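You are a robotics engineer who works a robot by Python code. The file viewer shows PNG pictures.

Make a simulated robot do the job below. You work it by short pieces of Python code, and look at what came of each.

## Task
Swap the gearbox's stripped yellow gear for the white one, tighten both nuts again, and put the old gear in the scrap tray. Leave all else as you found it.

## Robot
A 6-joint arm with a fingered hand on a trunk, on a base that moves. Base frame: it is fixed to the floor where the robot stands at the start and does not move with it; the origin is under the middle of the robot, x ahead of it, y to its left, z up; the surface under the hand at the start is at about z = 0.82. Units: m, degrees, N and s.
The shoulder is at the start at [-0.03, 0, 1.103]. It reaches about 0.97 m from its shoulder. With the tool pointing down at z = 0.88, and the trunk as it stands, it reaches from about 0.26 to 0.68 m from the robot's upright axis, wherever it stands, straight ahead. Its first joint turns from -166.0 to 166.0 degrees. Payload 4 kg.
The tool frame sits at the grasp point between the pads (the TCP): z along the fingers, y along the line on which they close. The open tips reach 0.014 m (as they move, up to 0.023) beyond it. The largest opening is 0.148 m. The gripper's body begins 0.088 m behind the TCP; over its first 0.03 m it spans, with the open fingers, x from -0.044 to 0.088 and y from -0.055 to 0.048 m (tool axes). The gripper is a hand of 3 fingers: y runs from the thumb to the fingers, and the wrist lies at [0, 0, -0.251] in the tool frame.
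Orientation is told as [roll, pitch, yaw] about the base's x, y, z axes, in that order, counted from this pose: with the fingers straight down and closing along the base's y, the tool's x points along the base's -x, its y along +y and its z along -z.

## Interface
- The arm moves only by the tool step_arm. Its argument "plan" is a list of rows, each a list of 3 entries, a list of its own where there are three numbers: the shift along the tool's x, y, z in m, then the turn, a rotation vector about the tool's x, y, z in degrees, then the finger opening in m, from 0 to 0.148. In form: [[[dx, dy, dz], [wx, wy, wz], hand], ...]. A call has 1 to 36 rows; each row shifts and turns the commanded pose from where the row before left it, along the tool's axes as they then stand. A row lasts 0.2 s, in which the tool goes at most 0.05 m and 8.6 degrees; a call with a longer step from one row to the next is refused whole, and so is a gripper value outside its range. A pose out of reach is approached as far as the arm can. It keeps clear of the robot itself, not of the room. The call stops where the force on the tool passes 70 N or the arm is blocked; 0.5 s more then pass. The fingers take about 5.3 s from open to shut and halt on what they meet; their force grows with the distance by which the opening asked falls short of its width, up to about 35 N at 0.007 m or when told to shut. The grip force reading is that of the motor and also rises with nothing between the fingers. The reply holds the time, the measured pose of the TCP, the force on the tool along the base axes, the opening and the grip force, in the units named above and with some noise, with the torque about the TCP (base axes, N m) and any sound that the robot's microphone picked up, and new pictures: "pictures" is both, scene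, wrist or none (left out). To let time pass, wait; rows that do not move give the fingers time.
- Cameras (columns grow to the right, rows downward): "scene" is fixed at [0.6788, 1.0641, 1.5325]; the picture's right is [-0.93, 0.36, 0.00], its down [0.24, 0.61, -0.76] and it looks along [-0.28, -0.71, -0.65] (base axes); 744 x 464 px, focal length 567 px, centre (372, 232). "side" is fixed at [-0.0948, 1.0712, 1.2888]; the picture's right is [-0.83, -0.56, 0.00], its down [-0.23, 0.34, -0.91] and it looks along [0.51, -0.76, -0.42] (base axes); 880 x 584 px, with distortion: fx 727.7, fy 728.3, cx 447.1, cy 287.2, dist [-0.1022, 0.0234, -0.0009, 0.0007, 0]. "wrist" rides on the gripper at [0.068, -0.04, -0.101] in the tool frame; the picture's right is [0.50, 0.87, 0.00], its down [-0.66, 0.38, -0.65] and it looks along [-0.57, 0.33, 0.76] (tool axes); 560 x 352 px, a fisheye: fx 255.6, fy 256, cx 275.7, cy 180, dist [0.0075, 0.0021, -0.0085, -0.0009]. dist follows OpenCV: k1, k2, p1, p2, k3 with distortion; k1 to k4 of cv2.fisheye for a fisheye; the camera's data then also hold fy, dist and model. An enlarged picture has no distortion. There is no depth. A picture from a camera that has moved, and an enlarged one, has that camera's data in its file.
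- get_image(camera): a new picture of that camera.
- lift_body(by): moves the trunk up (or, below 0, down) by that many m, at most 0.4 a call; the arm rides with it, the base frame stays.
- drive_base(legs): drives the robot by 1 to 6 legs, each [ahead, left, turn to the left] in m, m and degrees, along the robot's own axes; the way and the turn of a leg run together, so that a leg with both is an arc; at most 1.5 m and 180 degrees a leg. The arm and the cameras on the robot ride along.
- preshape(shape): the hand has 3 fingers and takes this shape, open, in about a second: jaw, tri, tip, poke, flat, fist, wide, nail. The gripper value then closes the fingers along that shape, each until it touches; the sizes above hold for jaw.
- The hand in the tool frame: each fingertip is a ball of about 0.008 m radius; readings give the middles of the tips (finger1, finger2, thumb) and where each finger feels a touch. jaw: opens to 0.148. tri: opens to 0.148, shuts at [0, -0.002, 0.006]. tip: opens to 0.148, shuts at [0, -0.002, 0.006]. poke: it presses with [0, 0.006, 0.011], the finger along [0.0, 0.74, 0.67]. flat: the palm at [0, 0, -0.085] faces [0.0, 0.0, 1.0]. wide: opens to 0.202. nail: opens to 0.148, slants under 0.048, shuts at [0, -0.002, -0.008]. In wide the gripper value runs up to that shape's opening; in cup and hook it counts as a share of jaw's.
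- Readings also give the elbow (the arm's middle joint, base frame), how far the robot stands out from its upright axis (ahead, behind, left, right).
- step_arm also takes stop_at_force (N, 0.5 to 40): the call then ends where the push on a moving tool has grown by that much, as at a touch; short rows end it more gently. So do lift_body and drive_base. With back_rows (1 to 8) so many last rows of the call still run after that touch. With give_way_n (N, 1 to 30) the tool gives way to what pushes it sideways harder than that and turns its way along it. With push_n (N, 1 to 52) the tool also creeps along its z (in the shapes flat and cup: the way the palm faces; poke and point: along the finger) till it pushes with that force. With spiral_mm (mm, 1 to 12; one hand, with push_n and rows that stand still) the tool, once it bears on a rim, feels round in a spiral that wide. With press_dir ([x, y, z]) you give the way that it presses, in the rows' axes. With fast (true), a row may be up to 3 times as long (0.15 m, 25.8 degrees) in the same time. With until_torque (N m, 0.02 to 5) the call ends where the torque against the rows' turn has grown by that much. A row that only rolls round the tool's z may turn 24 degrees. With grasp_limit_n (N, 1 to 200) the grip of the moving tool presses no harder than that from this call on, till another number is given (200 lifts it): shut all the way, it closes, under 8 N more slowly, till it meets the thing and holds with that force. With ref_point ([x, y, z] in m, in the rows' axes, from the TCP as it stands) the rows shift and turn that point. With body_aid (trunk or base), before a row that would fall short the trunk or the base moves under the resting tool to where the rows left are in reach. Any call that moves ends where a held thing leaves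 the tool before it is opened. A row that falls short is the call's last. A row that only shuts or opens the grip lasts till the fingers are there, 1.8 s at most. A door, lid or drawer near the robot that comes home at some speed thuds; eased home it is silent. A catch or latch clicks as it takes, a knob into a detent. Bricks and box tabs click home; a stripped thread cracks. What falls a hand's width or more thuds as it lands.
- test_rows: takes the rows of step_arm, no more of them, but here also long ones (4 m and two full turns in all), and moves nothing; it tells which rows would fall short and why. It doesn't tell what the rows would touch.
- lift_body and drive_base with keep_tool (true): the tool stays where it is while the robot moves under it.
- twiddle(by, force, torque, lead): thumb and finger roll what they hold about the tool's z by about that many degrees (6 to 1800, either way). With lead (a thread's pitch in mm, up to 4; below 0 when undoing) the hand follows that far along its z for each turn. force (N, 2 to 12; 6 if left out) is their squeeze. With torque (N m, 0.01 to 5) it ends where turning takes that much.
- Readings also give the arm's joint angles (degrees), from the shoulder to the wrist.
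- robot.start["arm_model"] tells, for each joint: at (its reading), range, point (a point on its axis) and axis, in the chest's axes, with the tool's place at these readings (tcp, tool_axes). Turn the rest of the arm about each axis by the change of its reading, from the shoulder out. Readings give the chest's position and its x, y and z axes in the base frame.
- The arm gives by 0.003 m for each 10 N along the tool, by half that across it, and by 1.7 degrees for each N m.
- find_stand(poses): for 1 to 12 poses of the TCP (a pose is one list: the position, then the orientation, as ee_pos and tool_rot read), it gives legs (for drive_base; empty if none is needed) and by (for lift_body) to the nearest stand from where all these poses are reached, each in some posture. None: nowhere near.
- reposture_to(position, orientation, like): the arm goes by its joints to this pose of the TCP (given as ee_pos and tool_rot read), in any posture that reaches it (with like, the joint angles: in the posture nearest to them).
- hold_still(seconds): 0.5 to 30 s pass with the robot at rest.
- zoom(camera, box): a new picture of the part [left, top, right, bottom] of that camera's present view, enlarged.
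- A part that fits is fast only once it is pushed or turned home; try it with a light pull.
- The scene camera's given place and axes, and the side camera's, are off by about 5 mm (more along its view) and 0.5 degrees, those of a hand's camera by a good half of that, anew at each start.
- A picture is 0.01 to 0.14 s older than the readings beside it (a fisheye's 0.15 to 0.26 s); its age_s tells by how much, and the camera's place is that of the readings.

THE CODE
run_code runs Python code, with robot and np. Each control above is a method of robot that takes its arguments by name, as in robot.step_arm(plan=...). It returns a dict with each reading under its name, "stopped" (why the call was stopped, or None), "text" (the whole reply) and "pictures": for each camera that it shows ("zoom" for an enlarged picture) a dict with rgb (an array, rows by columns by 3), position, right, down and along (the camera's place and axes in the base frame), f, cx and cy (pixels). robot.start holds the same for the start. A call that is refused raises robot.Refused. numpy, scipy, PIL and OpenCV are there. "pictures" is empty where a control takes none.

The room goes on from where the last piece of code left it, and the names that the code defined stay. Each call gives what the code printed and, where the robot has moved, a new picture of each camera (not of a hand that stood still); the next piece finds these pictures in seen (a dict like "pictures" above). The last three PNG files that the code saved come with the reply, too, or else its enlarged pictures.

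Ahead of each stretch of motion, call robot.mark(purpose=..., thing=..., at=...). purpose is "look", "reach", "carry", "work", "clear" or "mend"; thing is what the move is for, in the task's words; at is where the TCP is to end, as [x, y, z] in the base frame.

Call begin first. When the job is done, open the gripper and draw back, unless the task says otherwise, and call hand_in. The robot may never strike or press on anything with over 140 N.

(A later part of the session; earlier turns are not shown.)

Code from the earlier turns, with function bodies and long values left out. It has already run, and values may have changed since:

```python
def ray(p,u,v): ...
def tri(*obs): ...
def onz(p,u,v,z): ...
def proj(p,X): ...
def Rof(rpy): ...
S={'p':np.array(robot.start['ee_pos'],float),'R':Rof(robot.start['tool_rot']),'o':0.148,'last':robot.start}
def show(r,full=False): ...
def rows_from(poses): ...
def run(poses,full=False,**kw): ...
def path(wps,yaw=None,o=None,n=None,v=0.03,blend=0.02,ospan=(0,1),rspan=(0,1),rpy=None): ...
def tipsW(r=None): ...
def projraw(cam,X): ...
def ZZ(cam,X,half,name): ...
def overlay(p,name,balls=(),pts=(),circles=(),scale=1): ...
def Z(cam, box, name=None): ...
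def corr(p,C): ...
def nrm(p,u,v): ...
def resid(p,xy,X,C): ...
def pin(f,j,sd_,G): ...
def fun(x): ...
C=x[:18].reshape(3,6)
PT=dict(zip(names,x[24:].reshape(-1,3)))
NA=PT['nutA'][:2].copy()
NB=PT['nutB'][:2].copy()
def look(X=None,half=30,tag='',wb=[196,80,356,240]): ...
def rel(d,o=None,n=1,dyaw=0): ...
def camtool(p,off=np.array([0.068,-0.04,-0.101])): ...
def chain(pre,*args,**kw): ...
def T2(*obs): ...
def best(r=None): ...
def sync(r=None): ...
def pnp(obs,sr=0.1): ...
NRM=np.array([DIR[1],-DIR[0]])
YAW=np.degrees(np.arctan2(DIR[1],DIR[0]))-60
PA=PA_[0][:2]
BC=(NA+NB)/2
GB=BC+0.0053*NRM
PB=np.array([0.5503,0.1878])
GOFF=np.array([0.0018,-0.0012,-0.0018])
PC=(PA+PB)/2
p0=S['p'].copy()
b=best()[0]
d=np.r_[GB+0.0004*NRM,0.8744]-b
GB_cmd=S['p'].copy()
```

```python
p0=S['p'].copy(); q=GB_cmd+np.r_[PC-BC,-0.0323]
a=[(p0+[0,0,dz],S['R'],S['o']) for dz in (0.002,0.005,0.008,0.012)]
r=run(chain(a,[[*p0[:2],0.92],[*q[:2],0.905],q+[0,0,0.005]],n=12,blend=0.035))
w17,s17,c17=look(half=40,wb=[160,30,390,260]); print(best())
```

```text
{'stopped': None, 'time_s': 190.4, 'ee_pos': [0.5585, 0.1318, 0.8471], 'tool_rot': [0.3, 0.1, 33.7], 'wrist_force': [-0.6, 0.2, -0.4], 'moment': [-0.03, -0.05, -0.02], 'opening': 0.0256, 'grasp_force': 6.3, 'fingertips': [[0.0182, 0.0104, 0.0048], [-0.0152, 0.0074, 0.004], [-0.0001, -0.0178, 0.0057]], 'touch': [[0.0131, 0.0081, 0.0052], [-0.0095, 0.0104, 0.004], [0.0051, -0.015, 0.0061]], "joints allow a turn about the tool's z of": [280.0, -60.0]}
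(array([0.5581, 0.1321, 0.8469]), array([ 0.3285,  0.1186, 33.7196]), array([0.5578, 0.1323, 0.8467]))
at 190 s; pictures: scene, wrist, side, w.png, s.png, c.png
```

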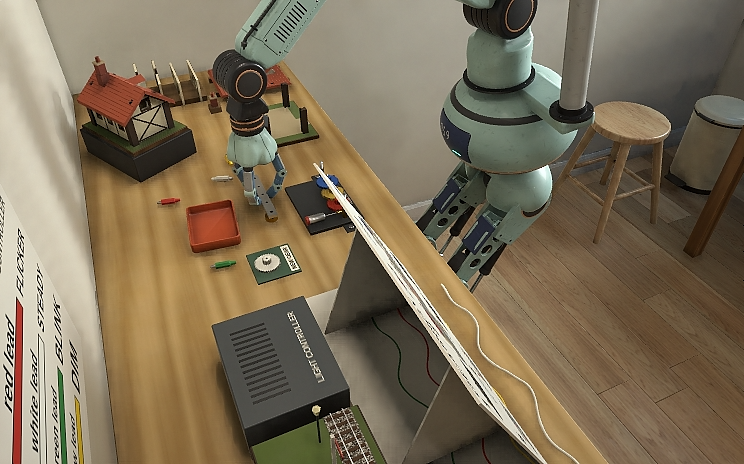

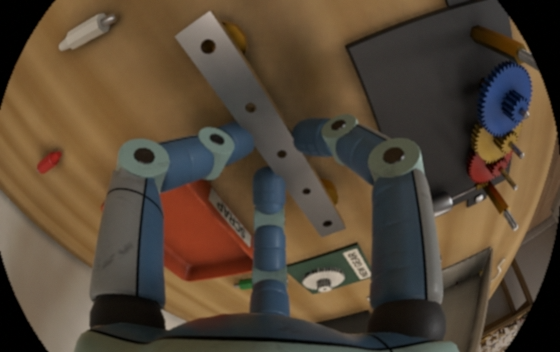

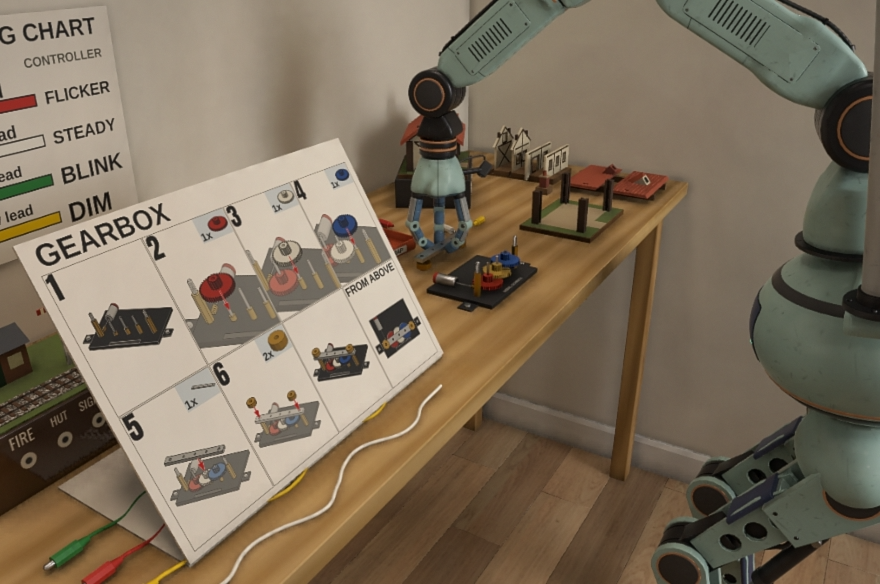

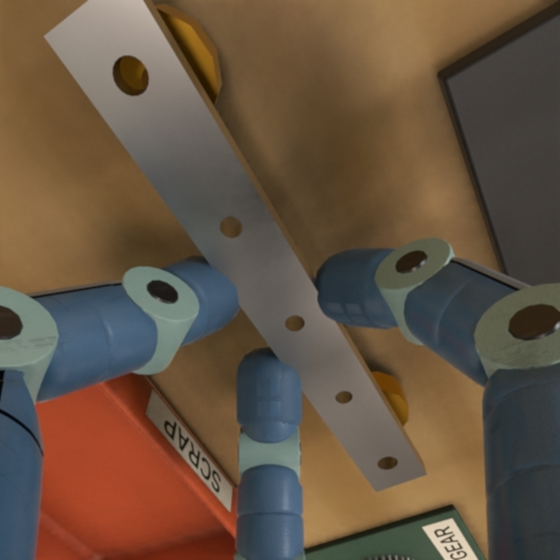

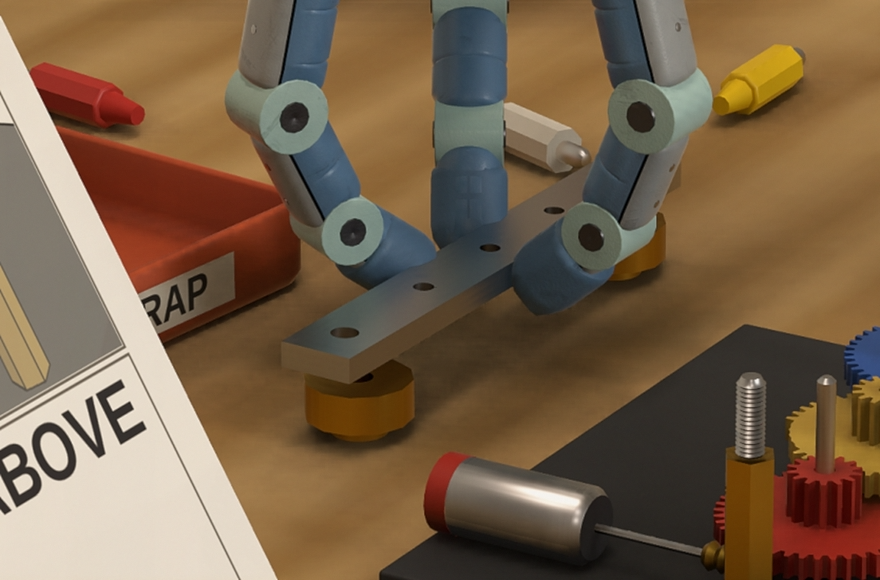

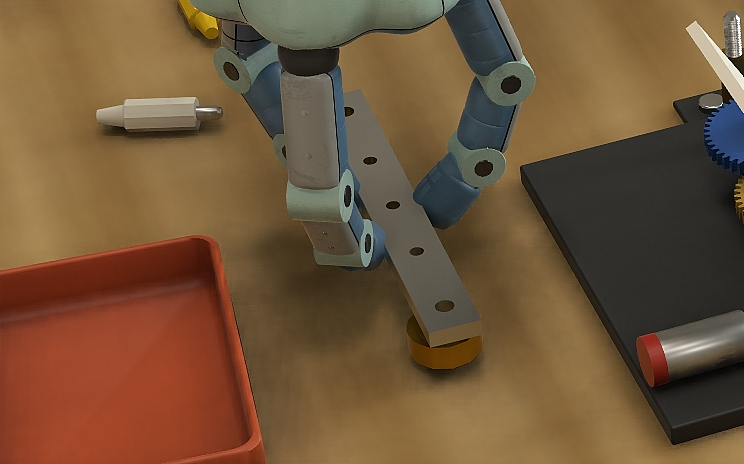

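```python
H=[T2((s17,554,210.5),(c17,370,160.5)),T2((s17,490,247.5),(c17,393,205)),T2((s17,423.5,286.5),(c17,416.5,251.5)),T2((s17,345,332),(c17,444,306))]
for h in H: print(h)
print(PA,PC,PB)
dz=0.8393-H[1][0][2]
r=run(rel([0,0,dz-0.0003],n=3),stop_at_force=3)
BR_cmd=S['p'].copy(); BR_best=best()[0]; print(BR_best)
g1=ZZ('side',[*BC,0.858],24,'g1.png'); g2=ZZ('scene',[*BC,0.858],30,'g2.png'); g3=Z('wrist',[440,30,560,240],'g3.png')
```

```text
(array([0.5545, 0.1026, 0.845 ]), [0.2, 0.2])
(array([0.5529, 0.1318, 0.8454]), [0.2, 0.2])
(array([0.5514, 0.1608, 0.8455]), [0.3, 0.3])
(array([0.5497, 0.1937, 0.8458]), [0.3, 0.3])
[0.5563 0.0738] [0.5533 0.1308] [0.5503 0.1878]
{'stopped': None, 'time_s': 191.3, 'ee_pos': [0.5568, 0.1322, 0.8417], 'tool_rot': [0.3, 0.1, 33.7], 'wrist_force': [0.8, 0.7, 0.5], 'moment': [-0.03, 0.0, -0.04], 'opening': 0.0256, 'grasp_force': 6.4, 'fingertips': [[0.0182, 0.0104, 0.0048], [-0.0152, 0.0074, 0.004], [-0.0001, -0.0178, 0.0057]], 'touch': [[0.0133, 0.0079, 0.0057], [-0.0086, 0.0102, 0.004], [0.0054, -0.015, 0.0056]], "joints allow a turn about the tool's z of": [280.0, -60.0]}
[0.5574 0.1323 0.8412]
at 191 s; pictures: scene, wrist, side, g1.png, g2.png, g3.png
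```

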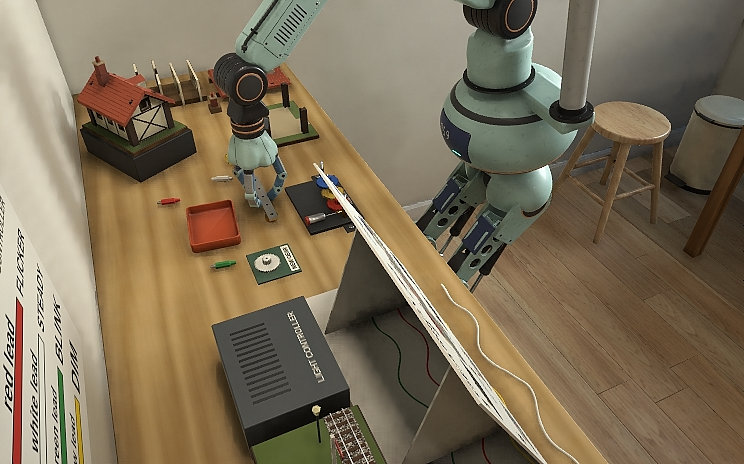

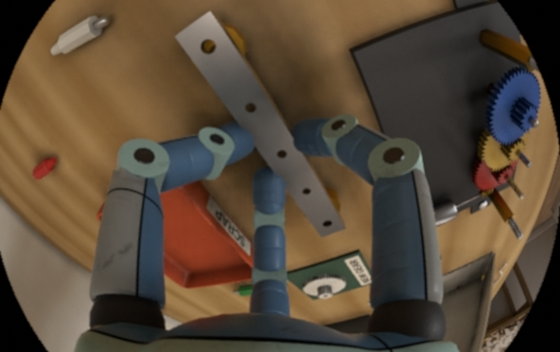

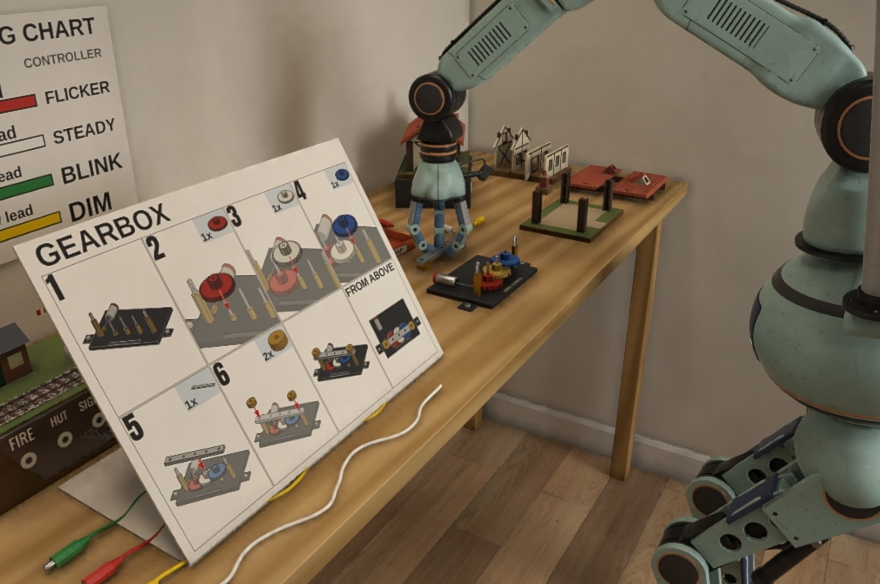

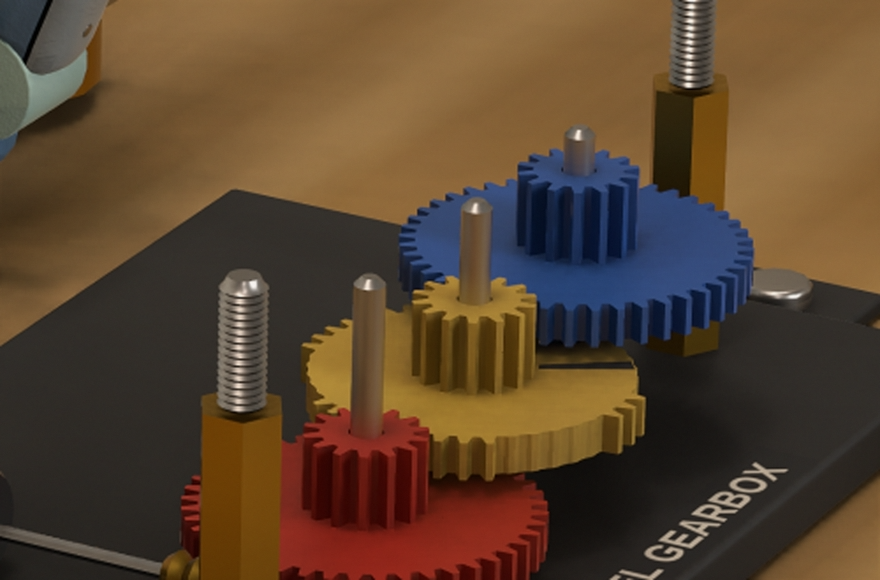

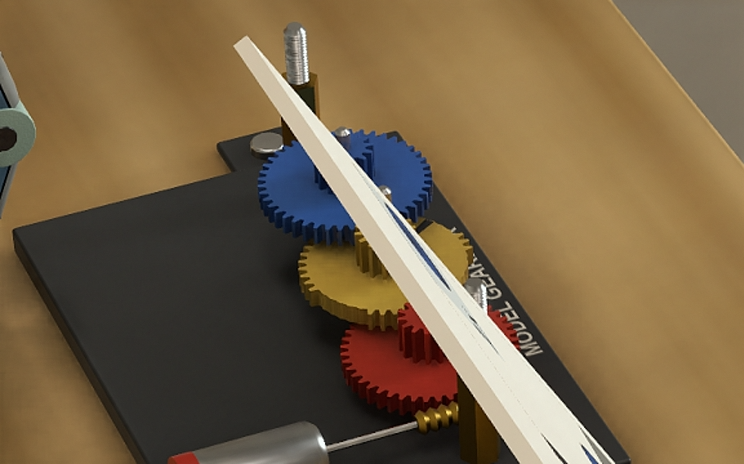

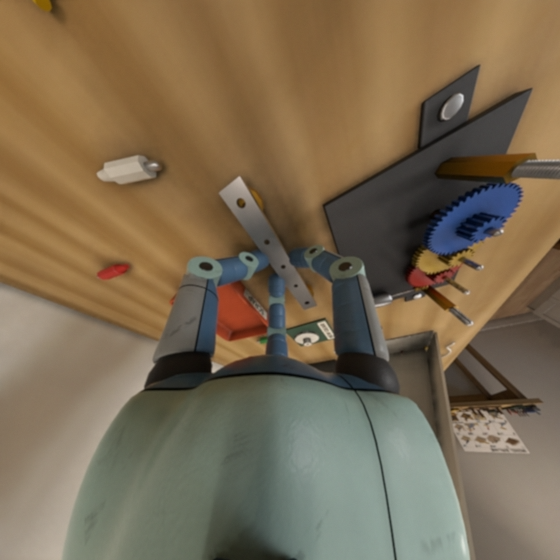

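```python
def zon(p,u,v,xy):
    o,d=ray(corr(p,C),u,v); t=(np.array(xy)-o[:2])@d[:2]/(d[:2]@d[:2]); X=o+t*d
    return round(X[2],4), round(float(np.cross(d[:2]/np.linalg.norm(d[:2]),X[:2]-xy))*1000,2)
SB,SY,SR=PT['hBlue'][:2],PT['hYel'][:2],PT['hRed'][:2]
print('blue shaft top',zon(g1,580,128,SB),'pinion top',zon(g1,578.5,170,SB),'wheel top',zon(g1,577,245,SB))
print('yel shaft top',zon(g1,477,200,SY),'pinion top',zon(g1,474.5,299,SY),'wheel top',zon(g1,473,374,SY))
print('red shaft top',zon(g1,370,276,SR),'pinion top',zon(g1,367,432,SR),'wheel top',zon(g1,365,508,SR))
print('stud B',zon(g1,244,274,NB),'post',zon(g1,241.5,405,NB), 'stud A', zon(g2,294,27,NA), zon(g1,691,82,NA))
print(zon(g2,343,130,SB),zon(g2,384,188,SY))
p0=S['p'].copy()
robot.mark(purpose='clear',thing='gearbox bridge',at=list(p0))
run(rel([0,0,0],o=0.044))
robot.mark(purpose='reach',thing='blue gear',at=[*SB,0.8695])
off=S['p']-best()[0]; print(off)
S['R']=Rof(best()[1])
a=[(p0+[0,0,dz],S['R'],0.044) for dz in (0.004,0.013,0.026)]
r=run(chain(a,[[*p0[:2],0.915],[*SB,0.92],np.r_[SB,0.892]+off],yaw=YAW,o=0.028,n=10,blend=0.04))
w18,s18,c18=look(half=35,wb=[176,50,376,250]); print(best(),SB)
```

```text
blue shaft top (np.float64(0.8703), -0.09) pinion top (np.float64(0.8644), -0.09) wheel top (np.float64(0.8539), -0.24)
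yel shaft top (np.float64(0.8705), 0.17) pinion top (np.float64(0.8569), 0.1) wheel top (np.float64(0.8464), -0.0)
red shaft top (np.float64(0.8705), 0.05) pinion top (np.float64(0.8493), -0.06) wheel top (np.float64(0.8389), -0.05)
stud B (np.float64(0.8828), 0.13) post (np.float64(0.8655), 0.13) stud A (np.float64(0.8818), -0.1) (np.float64(0.8654), -0.01)
(np.float64(0.8698), -0.47) (np.float64(0.8701), -0.25)
{'stopped': None, 'time_s': 192.4, 'ee_pos': [0.5585, 0.1326, 0.8402], 'tool_rot': [0.3, 0.1, 33.7], 'wrist_force': [-0.3, 0.5, -0.5], 'mean force': [0.33, -0.02, 0.24], 'moment': [-0.02, 0.0, 0.0], 'opening': 0.0447, 'grasp_force': 0.1, 'fingertips': [[0.0259, 0.0153, 0.0046], [-0.0252, 0.015, 0.0049], [0.0001, -0.0302, 0.006]], "joints allow a turn about the tool's z of": [280.0, -60.0]}
[ 0.0018 -0.0012 -0.0009]
{'stopped': None, 'time_s': 195.4, 'ee_pos': [0.4208, 0.1469, 0.8923], 'tool_rot': [0.2, 0.0, 33.7], 'wrist_force': [-0.7, 0.3, -0.1], 'moment': [0.01, 0.0, 0.01], 'opening': 0.0282, 'grasp_force': 0.0, 'fingertips': [[0.0185, 0.0119, 0.0061], [-0.0183, 0.0112, 0.0058], [0.0002, -0.0215, 0.0055]], "joints allow a turn about the tool's z of": [270.0, -70.0]}
(array([0.4209, 0.1473, 0.8928]), array([ 0.196 , -0.0517, 33.6658]), array([0.4209, 0.1477, 0.8934])) [0.4207 0.147 ]
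at 195 s; pictures: scene, wrist, side, w.png, s.png, c.png
```

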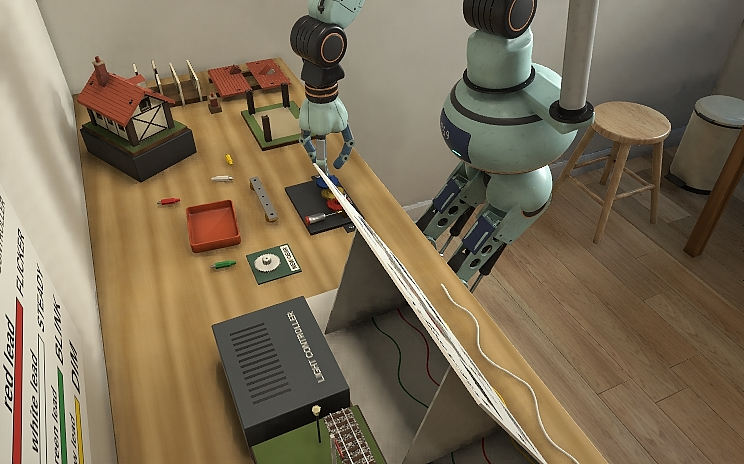

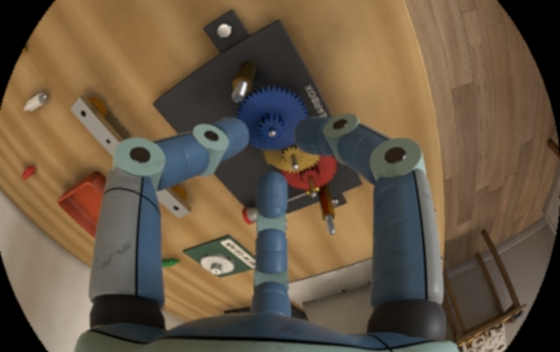

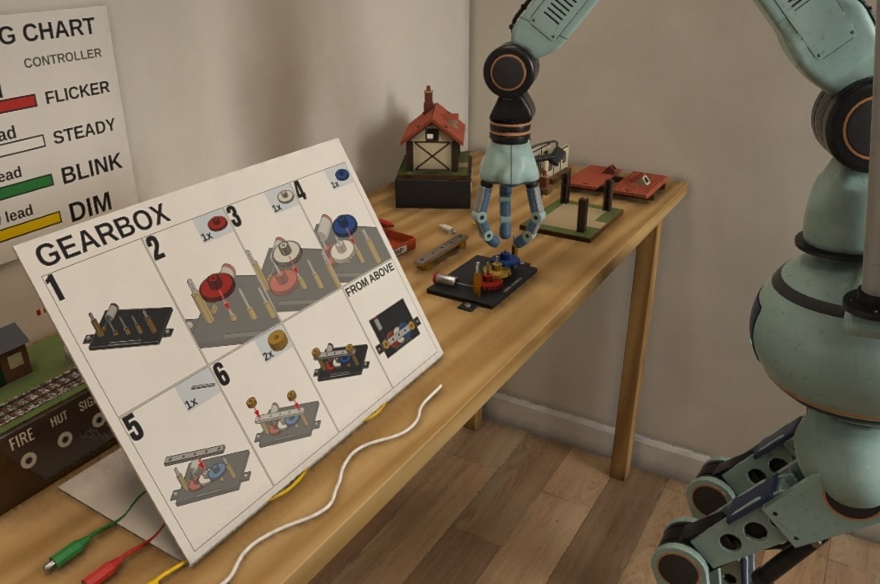

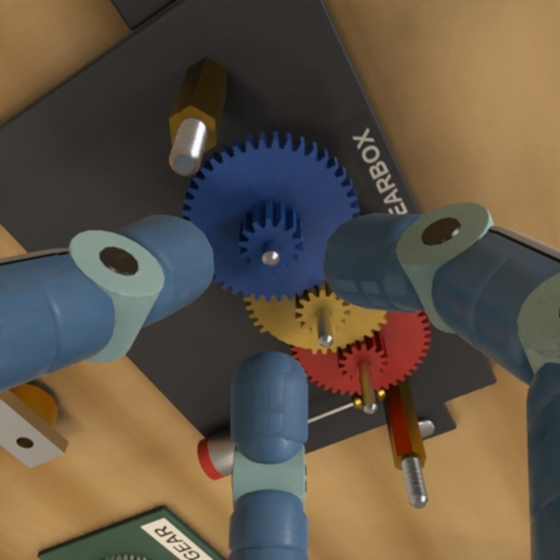

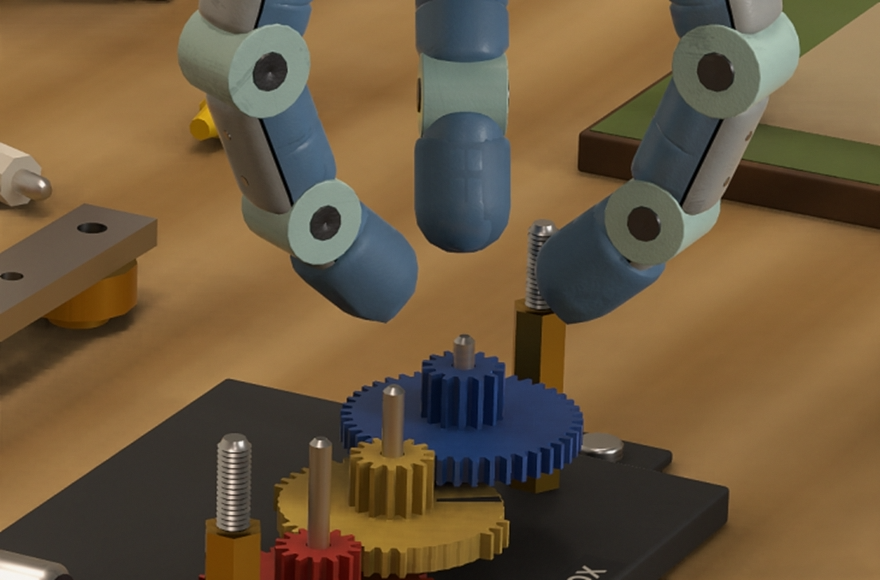

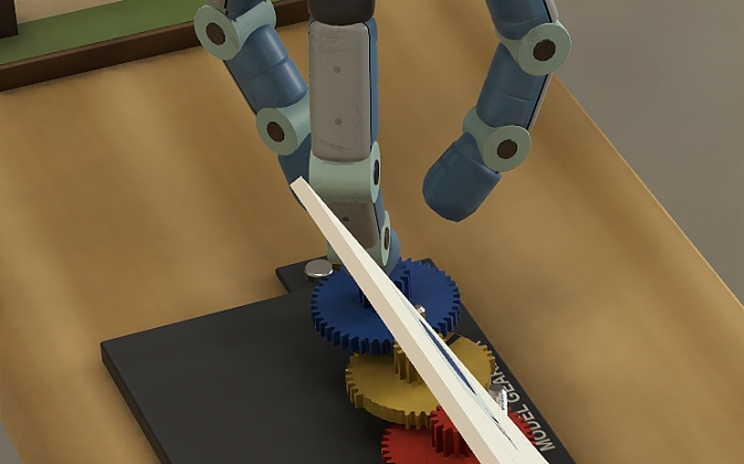

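```python
TOPS=dict(A=np.r_[NA,0.8826],B=np.r_[NB,0.8826],b=np.r_[SB,0.8705],y=np.r_[SY,0.8705],r=np.r_[SR,0.8705])
t=pnp([(w18,183,164,TOPS['A']),(w18,270.5,259,TOPS['b']),(w18,326,343,TOPS['y']),(w18,370,409,TOPS['r']),(w18,419,501,TOPS['B']),(w18,495,380,PT['c4'])])+GOFF; print(t)
cur=0.5*(t+best()[0]); q=S['p']+np.r_[SB,0.8686]-cur
r=run([(q+[0,0,dz],S['R'],0.024) for dz in (0.019,0.014,0.009,0.005,0.0025,0.001,0)],stop_at_force=2)
if not r['stopped'] or best()[0][2]<0.871:
    r=run(rel([0,0,0],o=0.0),grasp_limit_n=6)
w19,s19,c19=look(half=28); print(best(),SB)
```

```text
pnp shift [-0.847  -0.5877  1.9622] res [ 0.15 -0.1  -0.08  0.22 -0.06 -0.39  0.05 -0.05 -0.1   0.33  0.06  0.02]
[0.4203 0.1465 0.8954]
{'stopped': "stopped in row 7: the force on the tool changed by as much as was asked; the commanded pose now lies on the row's line, as far along as the tool got", 'time_s': 197.3, 'ee_pos': [0.4206, 0.1474, 0.8685], 'tool_rot': [0.3, -0.1, 33.7], 'wrist_force': [0.6, -0.8, 0.9], 'moment': [0.02, -0.01, -0.02], 'opening': 0.0229, 'grasp_force': 0.2, 'fingertips': [[0.0172, 0.01, 0.0058], [-0.0182, 0.0104, 0.0058], [0.0007, -0.0208, 0.0064]], 'touch': [[0.018, 0.0051, 0.0154], [-0.0188, 0.0065, 0.0152], None], "joints allow a turn about the tool's z of": [270.0, -70.0], 'stopped in row 7': "the force on the tool changed by as much as was asked; the commanded pose now lies on the row's line, as far along as the tool got"}
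{'stopped': None, 'time_s': 198.7, 'ee_pos': [0.4203, 0.1476, 0.868], 'tool_rot': [0.3, 0.0, 33.7], 'wrist_force': [-0.7, 1.4, 0.3], 'mean force': [-0.28, 0.23, 1.22], 'moment': [0.01, 0.02, -0.01], 'opening': 0.013, 'grasp_force': 6.4, 'fingertips': [[0.0109, 0.0053, 0.0057], [-0.0109, 0.0057, 0.0049], [0.0, -0.0137, 0.005]], 'touch': [[0.0056, 0.0026, 0.0059], [-0.0058, 0.0027, 0.006], [0.0, -0.0069, 0.0053]], "joints allow a turn about the tool's z of": [270.0, -70.0]}
(array([0.4213, 0.1474, 0.8679]), array([ 0.2611, -0.0136, 33.7043]), array([0.4223, 0.1472, 0.8679])) [0.4207 0.147 ]
at 199 s; pictures: scene, wrist, side, w.png, s.png, c.png
```

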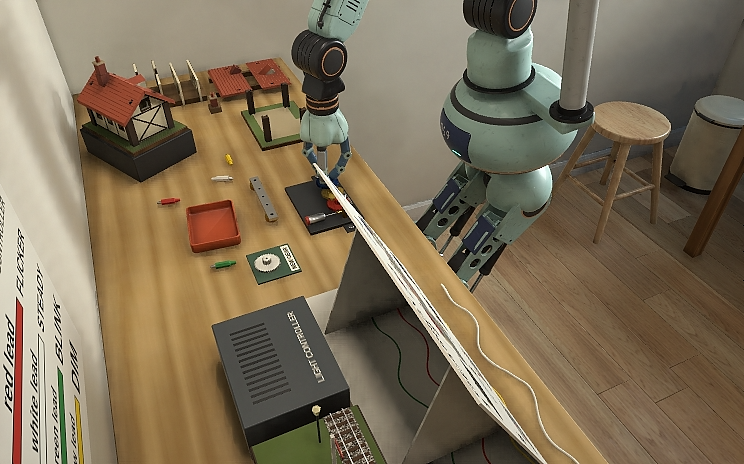

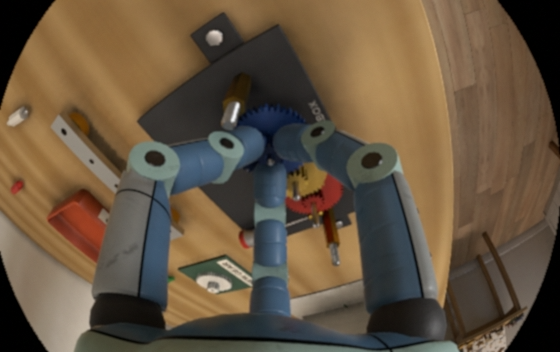

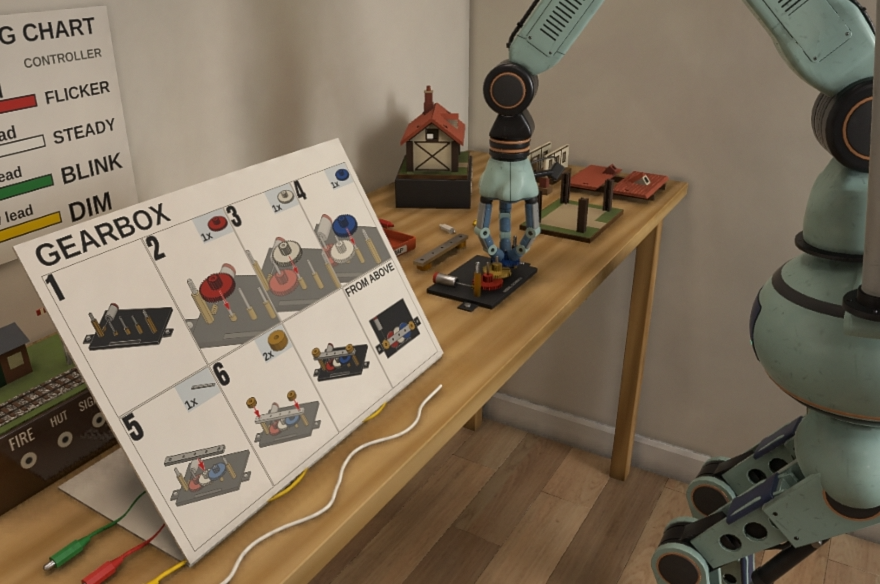

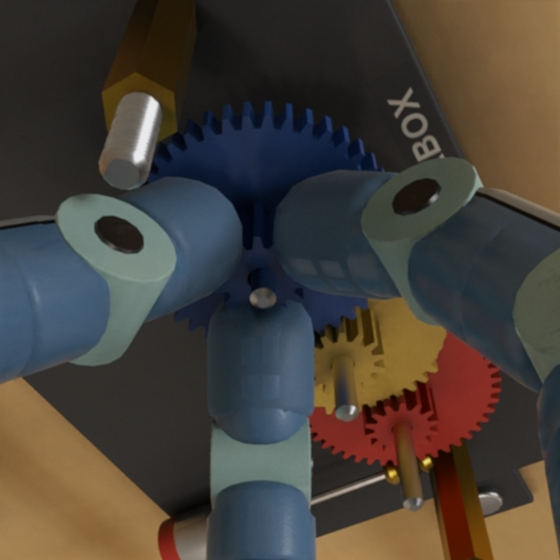

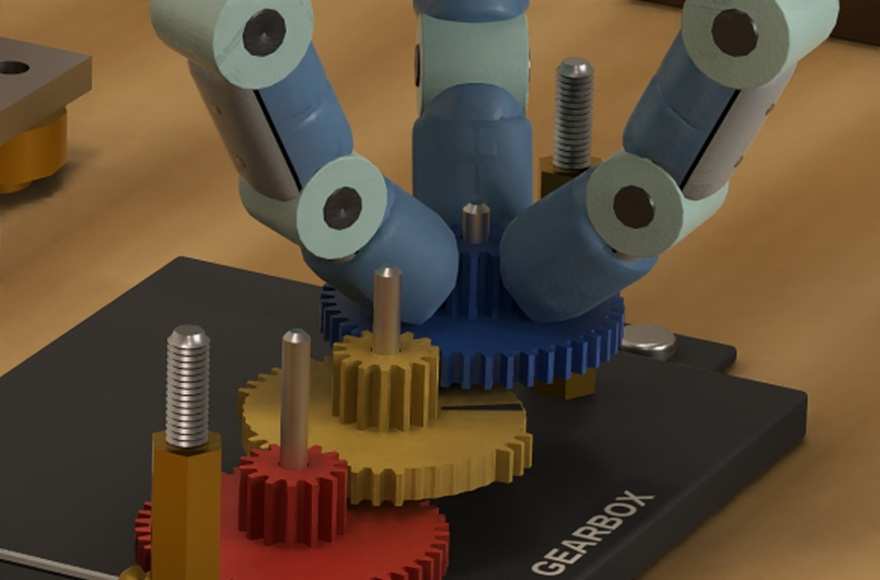

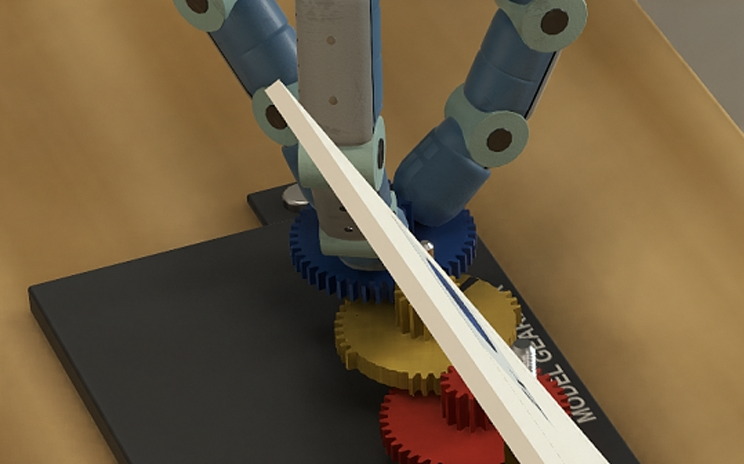

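```python
PG=np.array([0.480,0.045])
robot.mark(purpose='carry',thing='blue gear',at=[*PG,0.840])
p0=S['p'].copy(); BL_best=best()
r=run([(p0+[0,0,dz],S['R'],0.0) for dz in (0.0015,0.004,0.008,0.012,0.017,0.022,0.026)],stop_at_force=5)
w20,s20,c20=look(half=28); print(best(),SB)
```

```text
{'stopped': None, 'time_s': 200.5, 'ee_pos': [0.4205, 0.1466, 0.8948], 'tool_rot': [0.2, -0.1, 33.7], 'wrist_force': [-0.3, 0.1, -0.2], 'moment': [0.0, 0.01, 0.01], 'opening': 0.0128, 'grasp_force': 6.0, 'fingertips': [[0.0102, 0.0059, 0.0049], [-0.0109, 0.0057, 0.0049], [0.0, -0.0137, 0.005]], 'touch': [[0.0057, 0.0037, 0.0055], [-0.007, 0.0017, 0.0055], [0.0005, -0.0073, 0.0045]], "joints allow a turn about the tool's z of": [270.0, -70.0]}
(array([0.4215, 0.1469, 0.8951]), array([ 0.248 , -0.1823, 33.6854]), array([0.4224, 0.1472, 0.8953])) [0.4207 0.147 ]
at 200 s; pictures: scene, wrist, side, w.png, s.png, c.png
```

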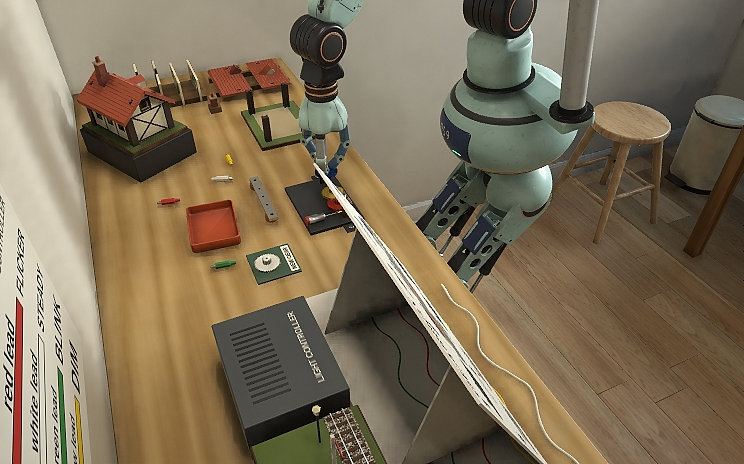

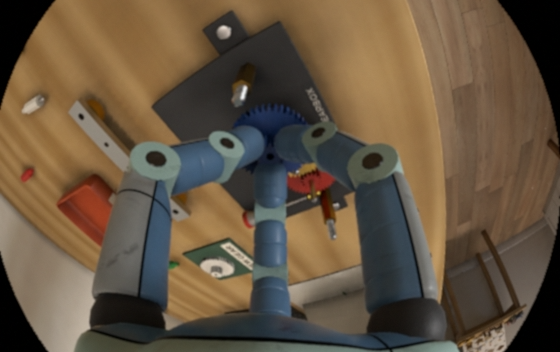

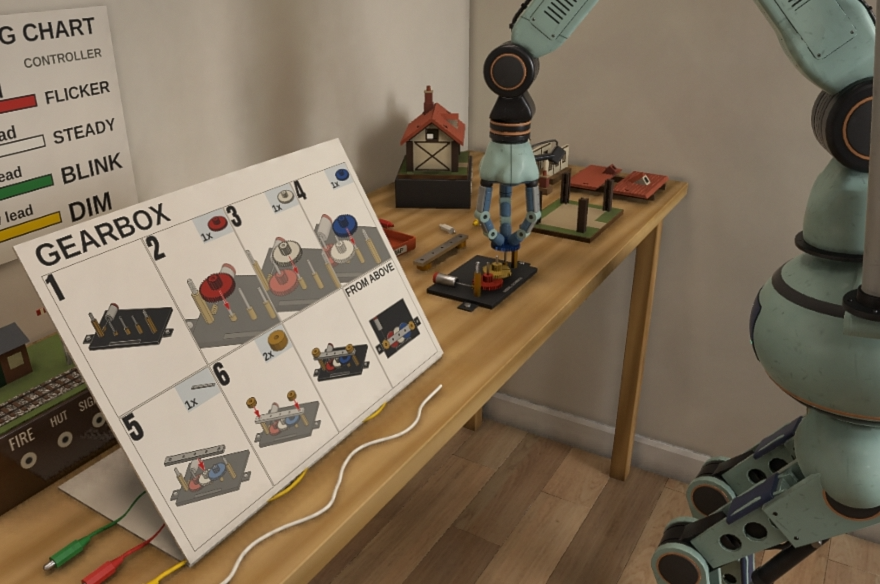

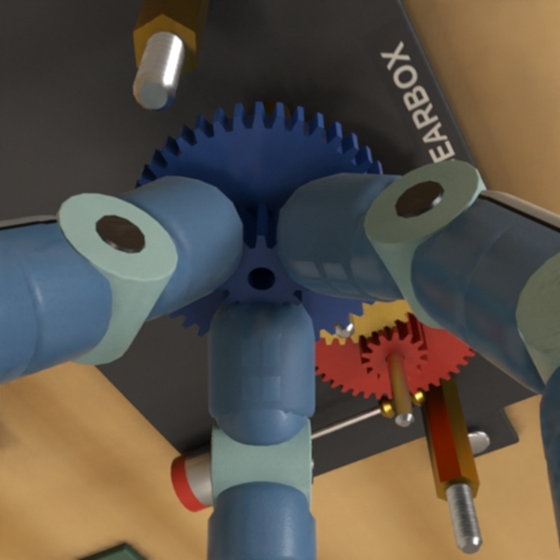

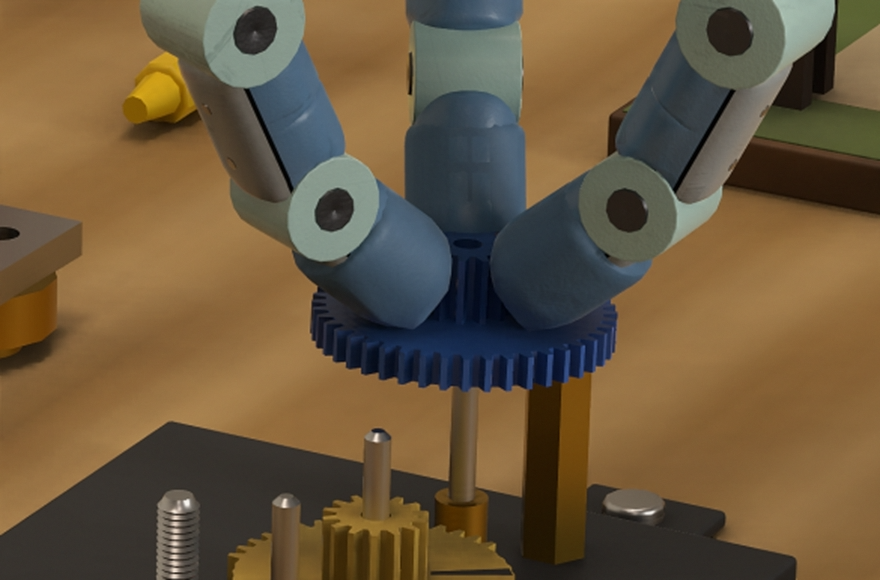

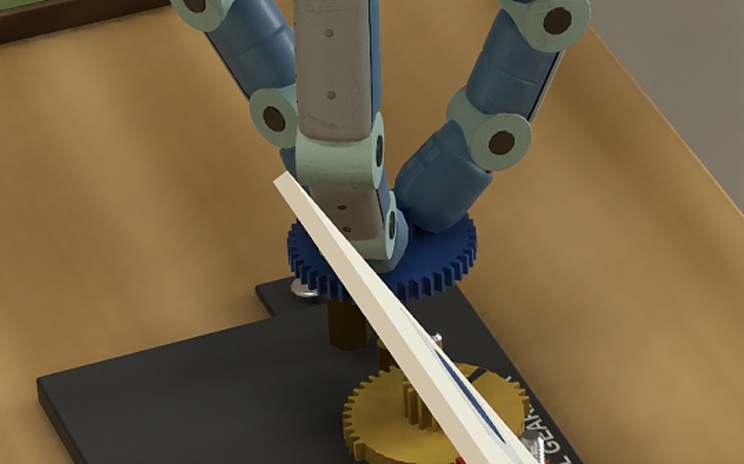

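```python
print('ref',zon(s20,467,243,SB))
p0=S['p'].copy()
r=run(path([[*p0[:2],0.932],[*PG,0.925],[*PG,0.846]],n=10,blend=0.022))
if not r['stopped']: r=run(rel([0,0,-0.009],n=6),stop_at_force=2)
print(best())
w21,s21,c21=look(half=28)
g1=ZZ('side',[*BC,0.85],20,'g1.png'); g2=ZZ('scene',[*BC,0.85],24,'g2.png')
```

```text
ref (np.float64(0.8907), 0.49)
{'stopped': None, 'time_s': 202.8, 'ee_pos': [0.4785, 0.0445, 0.8469], 'tool_rot': [0.3, 0.0, 33.7], 'wrist_force': [-0.5, 0.5, -0.2], 'moment': [0.0, 0.02, -0.03], 'opening': 0.0122, 'grasp_force': 6.6, 'fingertips': [[0.0102, 0.0059, 0.0049], [-0.0116, 0.0061, 0.0057], [-0.0001, -0.0115, 0.0056]], 'touch': [[0.0048, 0.0045, 0.0059], [-0.007, 0.0029, 0.0056], [0.0003, -0.0062, 0.0052]], "joints allow a turn about the tool's z of": [290.0, -50.0]}
{'stopped': "stopped in row 6: the force on the tool changed by as much as was asked; the commanded pose now lies on the row's line, as far along as the tool got", 'time_s': 204.7, 'ee_pos': [0.4781, 0.0448, 0.8397], 'tool_rot': [0.2, 0.0, 33.7], 'wrist_force': [1.1, 0.1, 1.1], 'moment': [0.01, 0.0, 0.0], 'opening': 0.0123, 'grasp_force': 6.3, 'fingertips': [[0.0103, 0.0051, 0.0055], [-0.0115, 0.0058, 0.0048], [0.0001, -0.0133, 0.0054]], 'touch': [[0.0048, 0.0045, 0.0055], [-0.0073, 0.0029, 0.0057], [-0.0003, -0.0064, 0.0054]], "joints allow a turn about the tool's z of": [290.0, -50.0], 'stopped in row 6': "the force on the tool changed by as much as was asked; the commanded pose now lies on the row's line, as far along as the tool got"}
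(array([0.4785, 0.0446, 0.8402]), array([ 0.1884, -0.0438, 33.7101]), array([0.4788, 0.0444, 0.8407]))
at 205 s; pictures: scene, wrist, side, c.png, g1.png, g2.png
```

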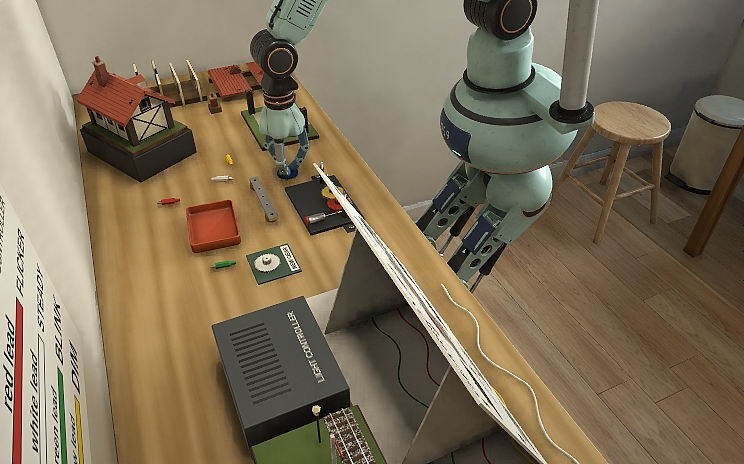

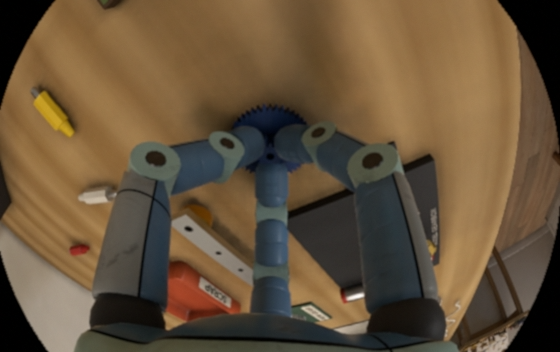

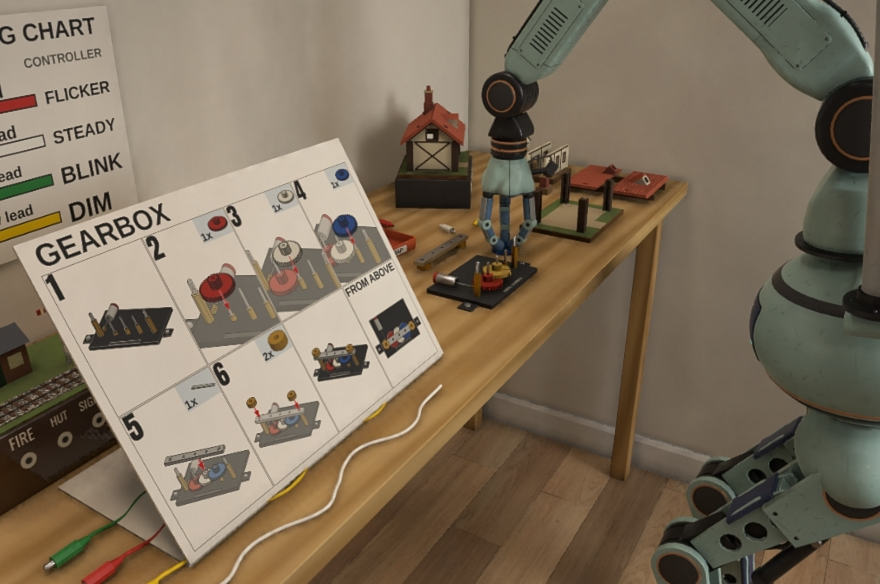

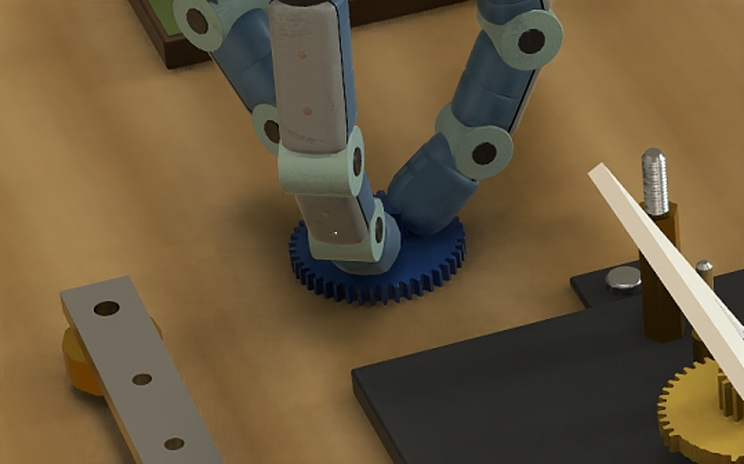

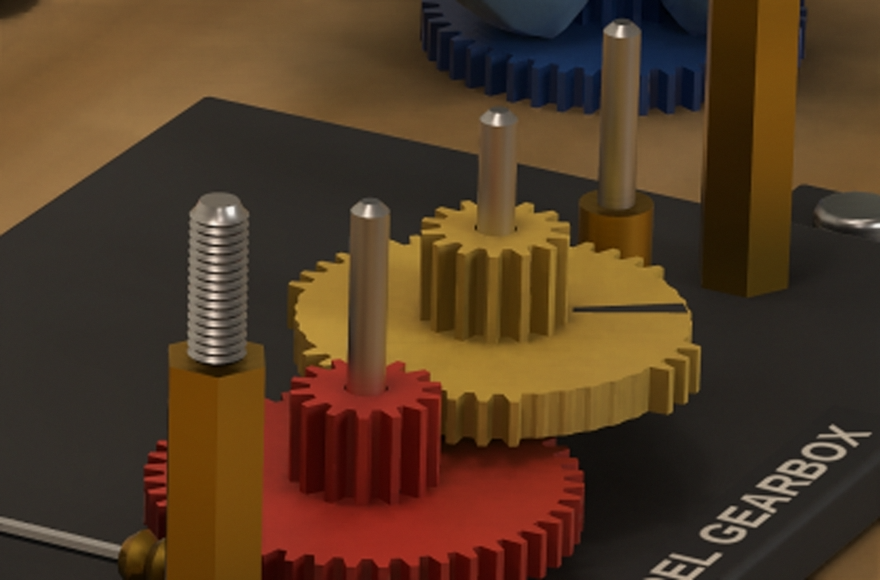

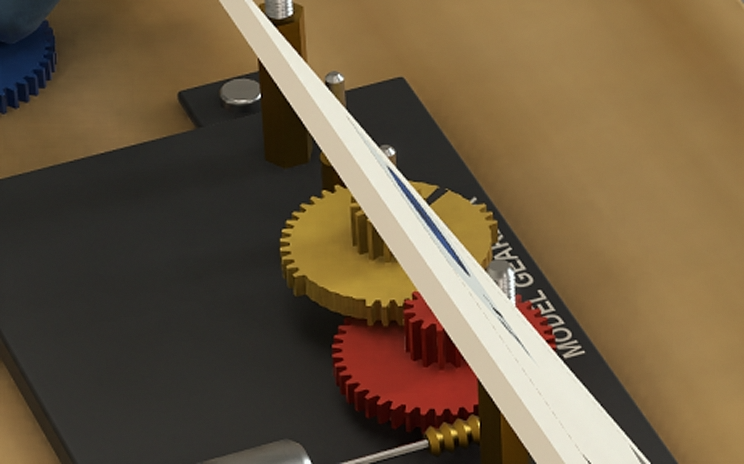

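```python
p0=S['p'].copy(); PG_best=best()
robot.mark(purpose='clear',thing='blue gear',at=list(p0))
run(rel([0,0,0.0008],o=0.024)+rel([0,0,0.0008],o=0.024))
robot.mark(purpose='reach',thing='stripped yellow gear',at=[*SY,0.861])
r=run(path([[*p0[:2],0.925],[*SY,0.925],np.r_[SY,0.889]],yaw=YAW,o=0.024,n=11,blend=0.03))
w22,s22,c22=look(half=35,wb=[176,50,376,250]); print(best(),SY)
```

```text
{'stopped': None, 'time_s': 205.9, 'ee_pos': [0.4787, 0.0447, 0.8406], 'tool_rot': [0.2, 0.0, 33.7], 'wrist_force': [0.0, -0.1, 0.0], 'moment': [0.04, -0.01, -0.01], 'opening': 0.0237, 'grasp_force': 0.1, 'fingertips': [[0.0174, 0.0083, 0.0056], [-0.0178, 0.0093, 0.0057], [0.0012, -0.0198, 0.0056]], "joints allow a turn about the tool's z of": [290.0, -50.0]}
{'stopped': None, 'time_s': 208.5, 'ee_pos': [0.4193, 0.1758, 0.8867], 'tool_rot': [-0.3, -0.1, 33.1], 'wrist_force': [0.1, 0.5, -0.6], 'moment': [0.01, 0.03, -0.02], 'opening': 0.0239, 'grasp_force': 0.0, 'fingertips': [[0.0174, 0.0083, 0.0056], [-0.0178, 0.0093, 0.0057], [0.0012, -0.0198, 0.0056]], "joints allow a turn about the tool's z of": [270.0, -70.0]}
(array([0.4197, 0.1757, 0.8869]), array([-0.2588, -0.0521, 33.1563]), array([0.4201, 0.1756, 0.8872])) [0.4187 0.1761]
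at 208 s; pictures: scene, wrist, side, w.png, s.png, c.png
```

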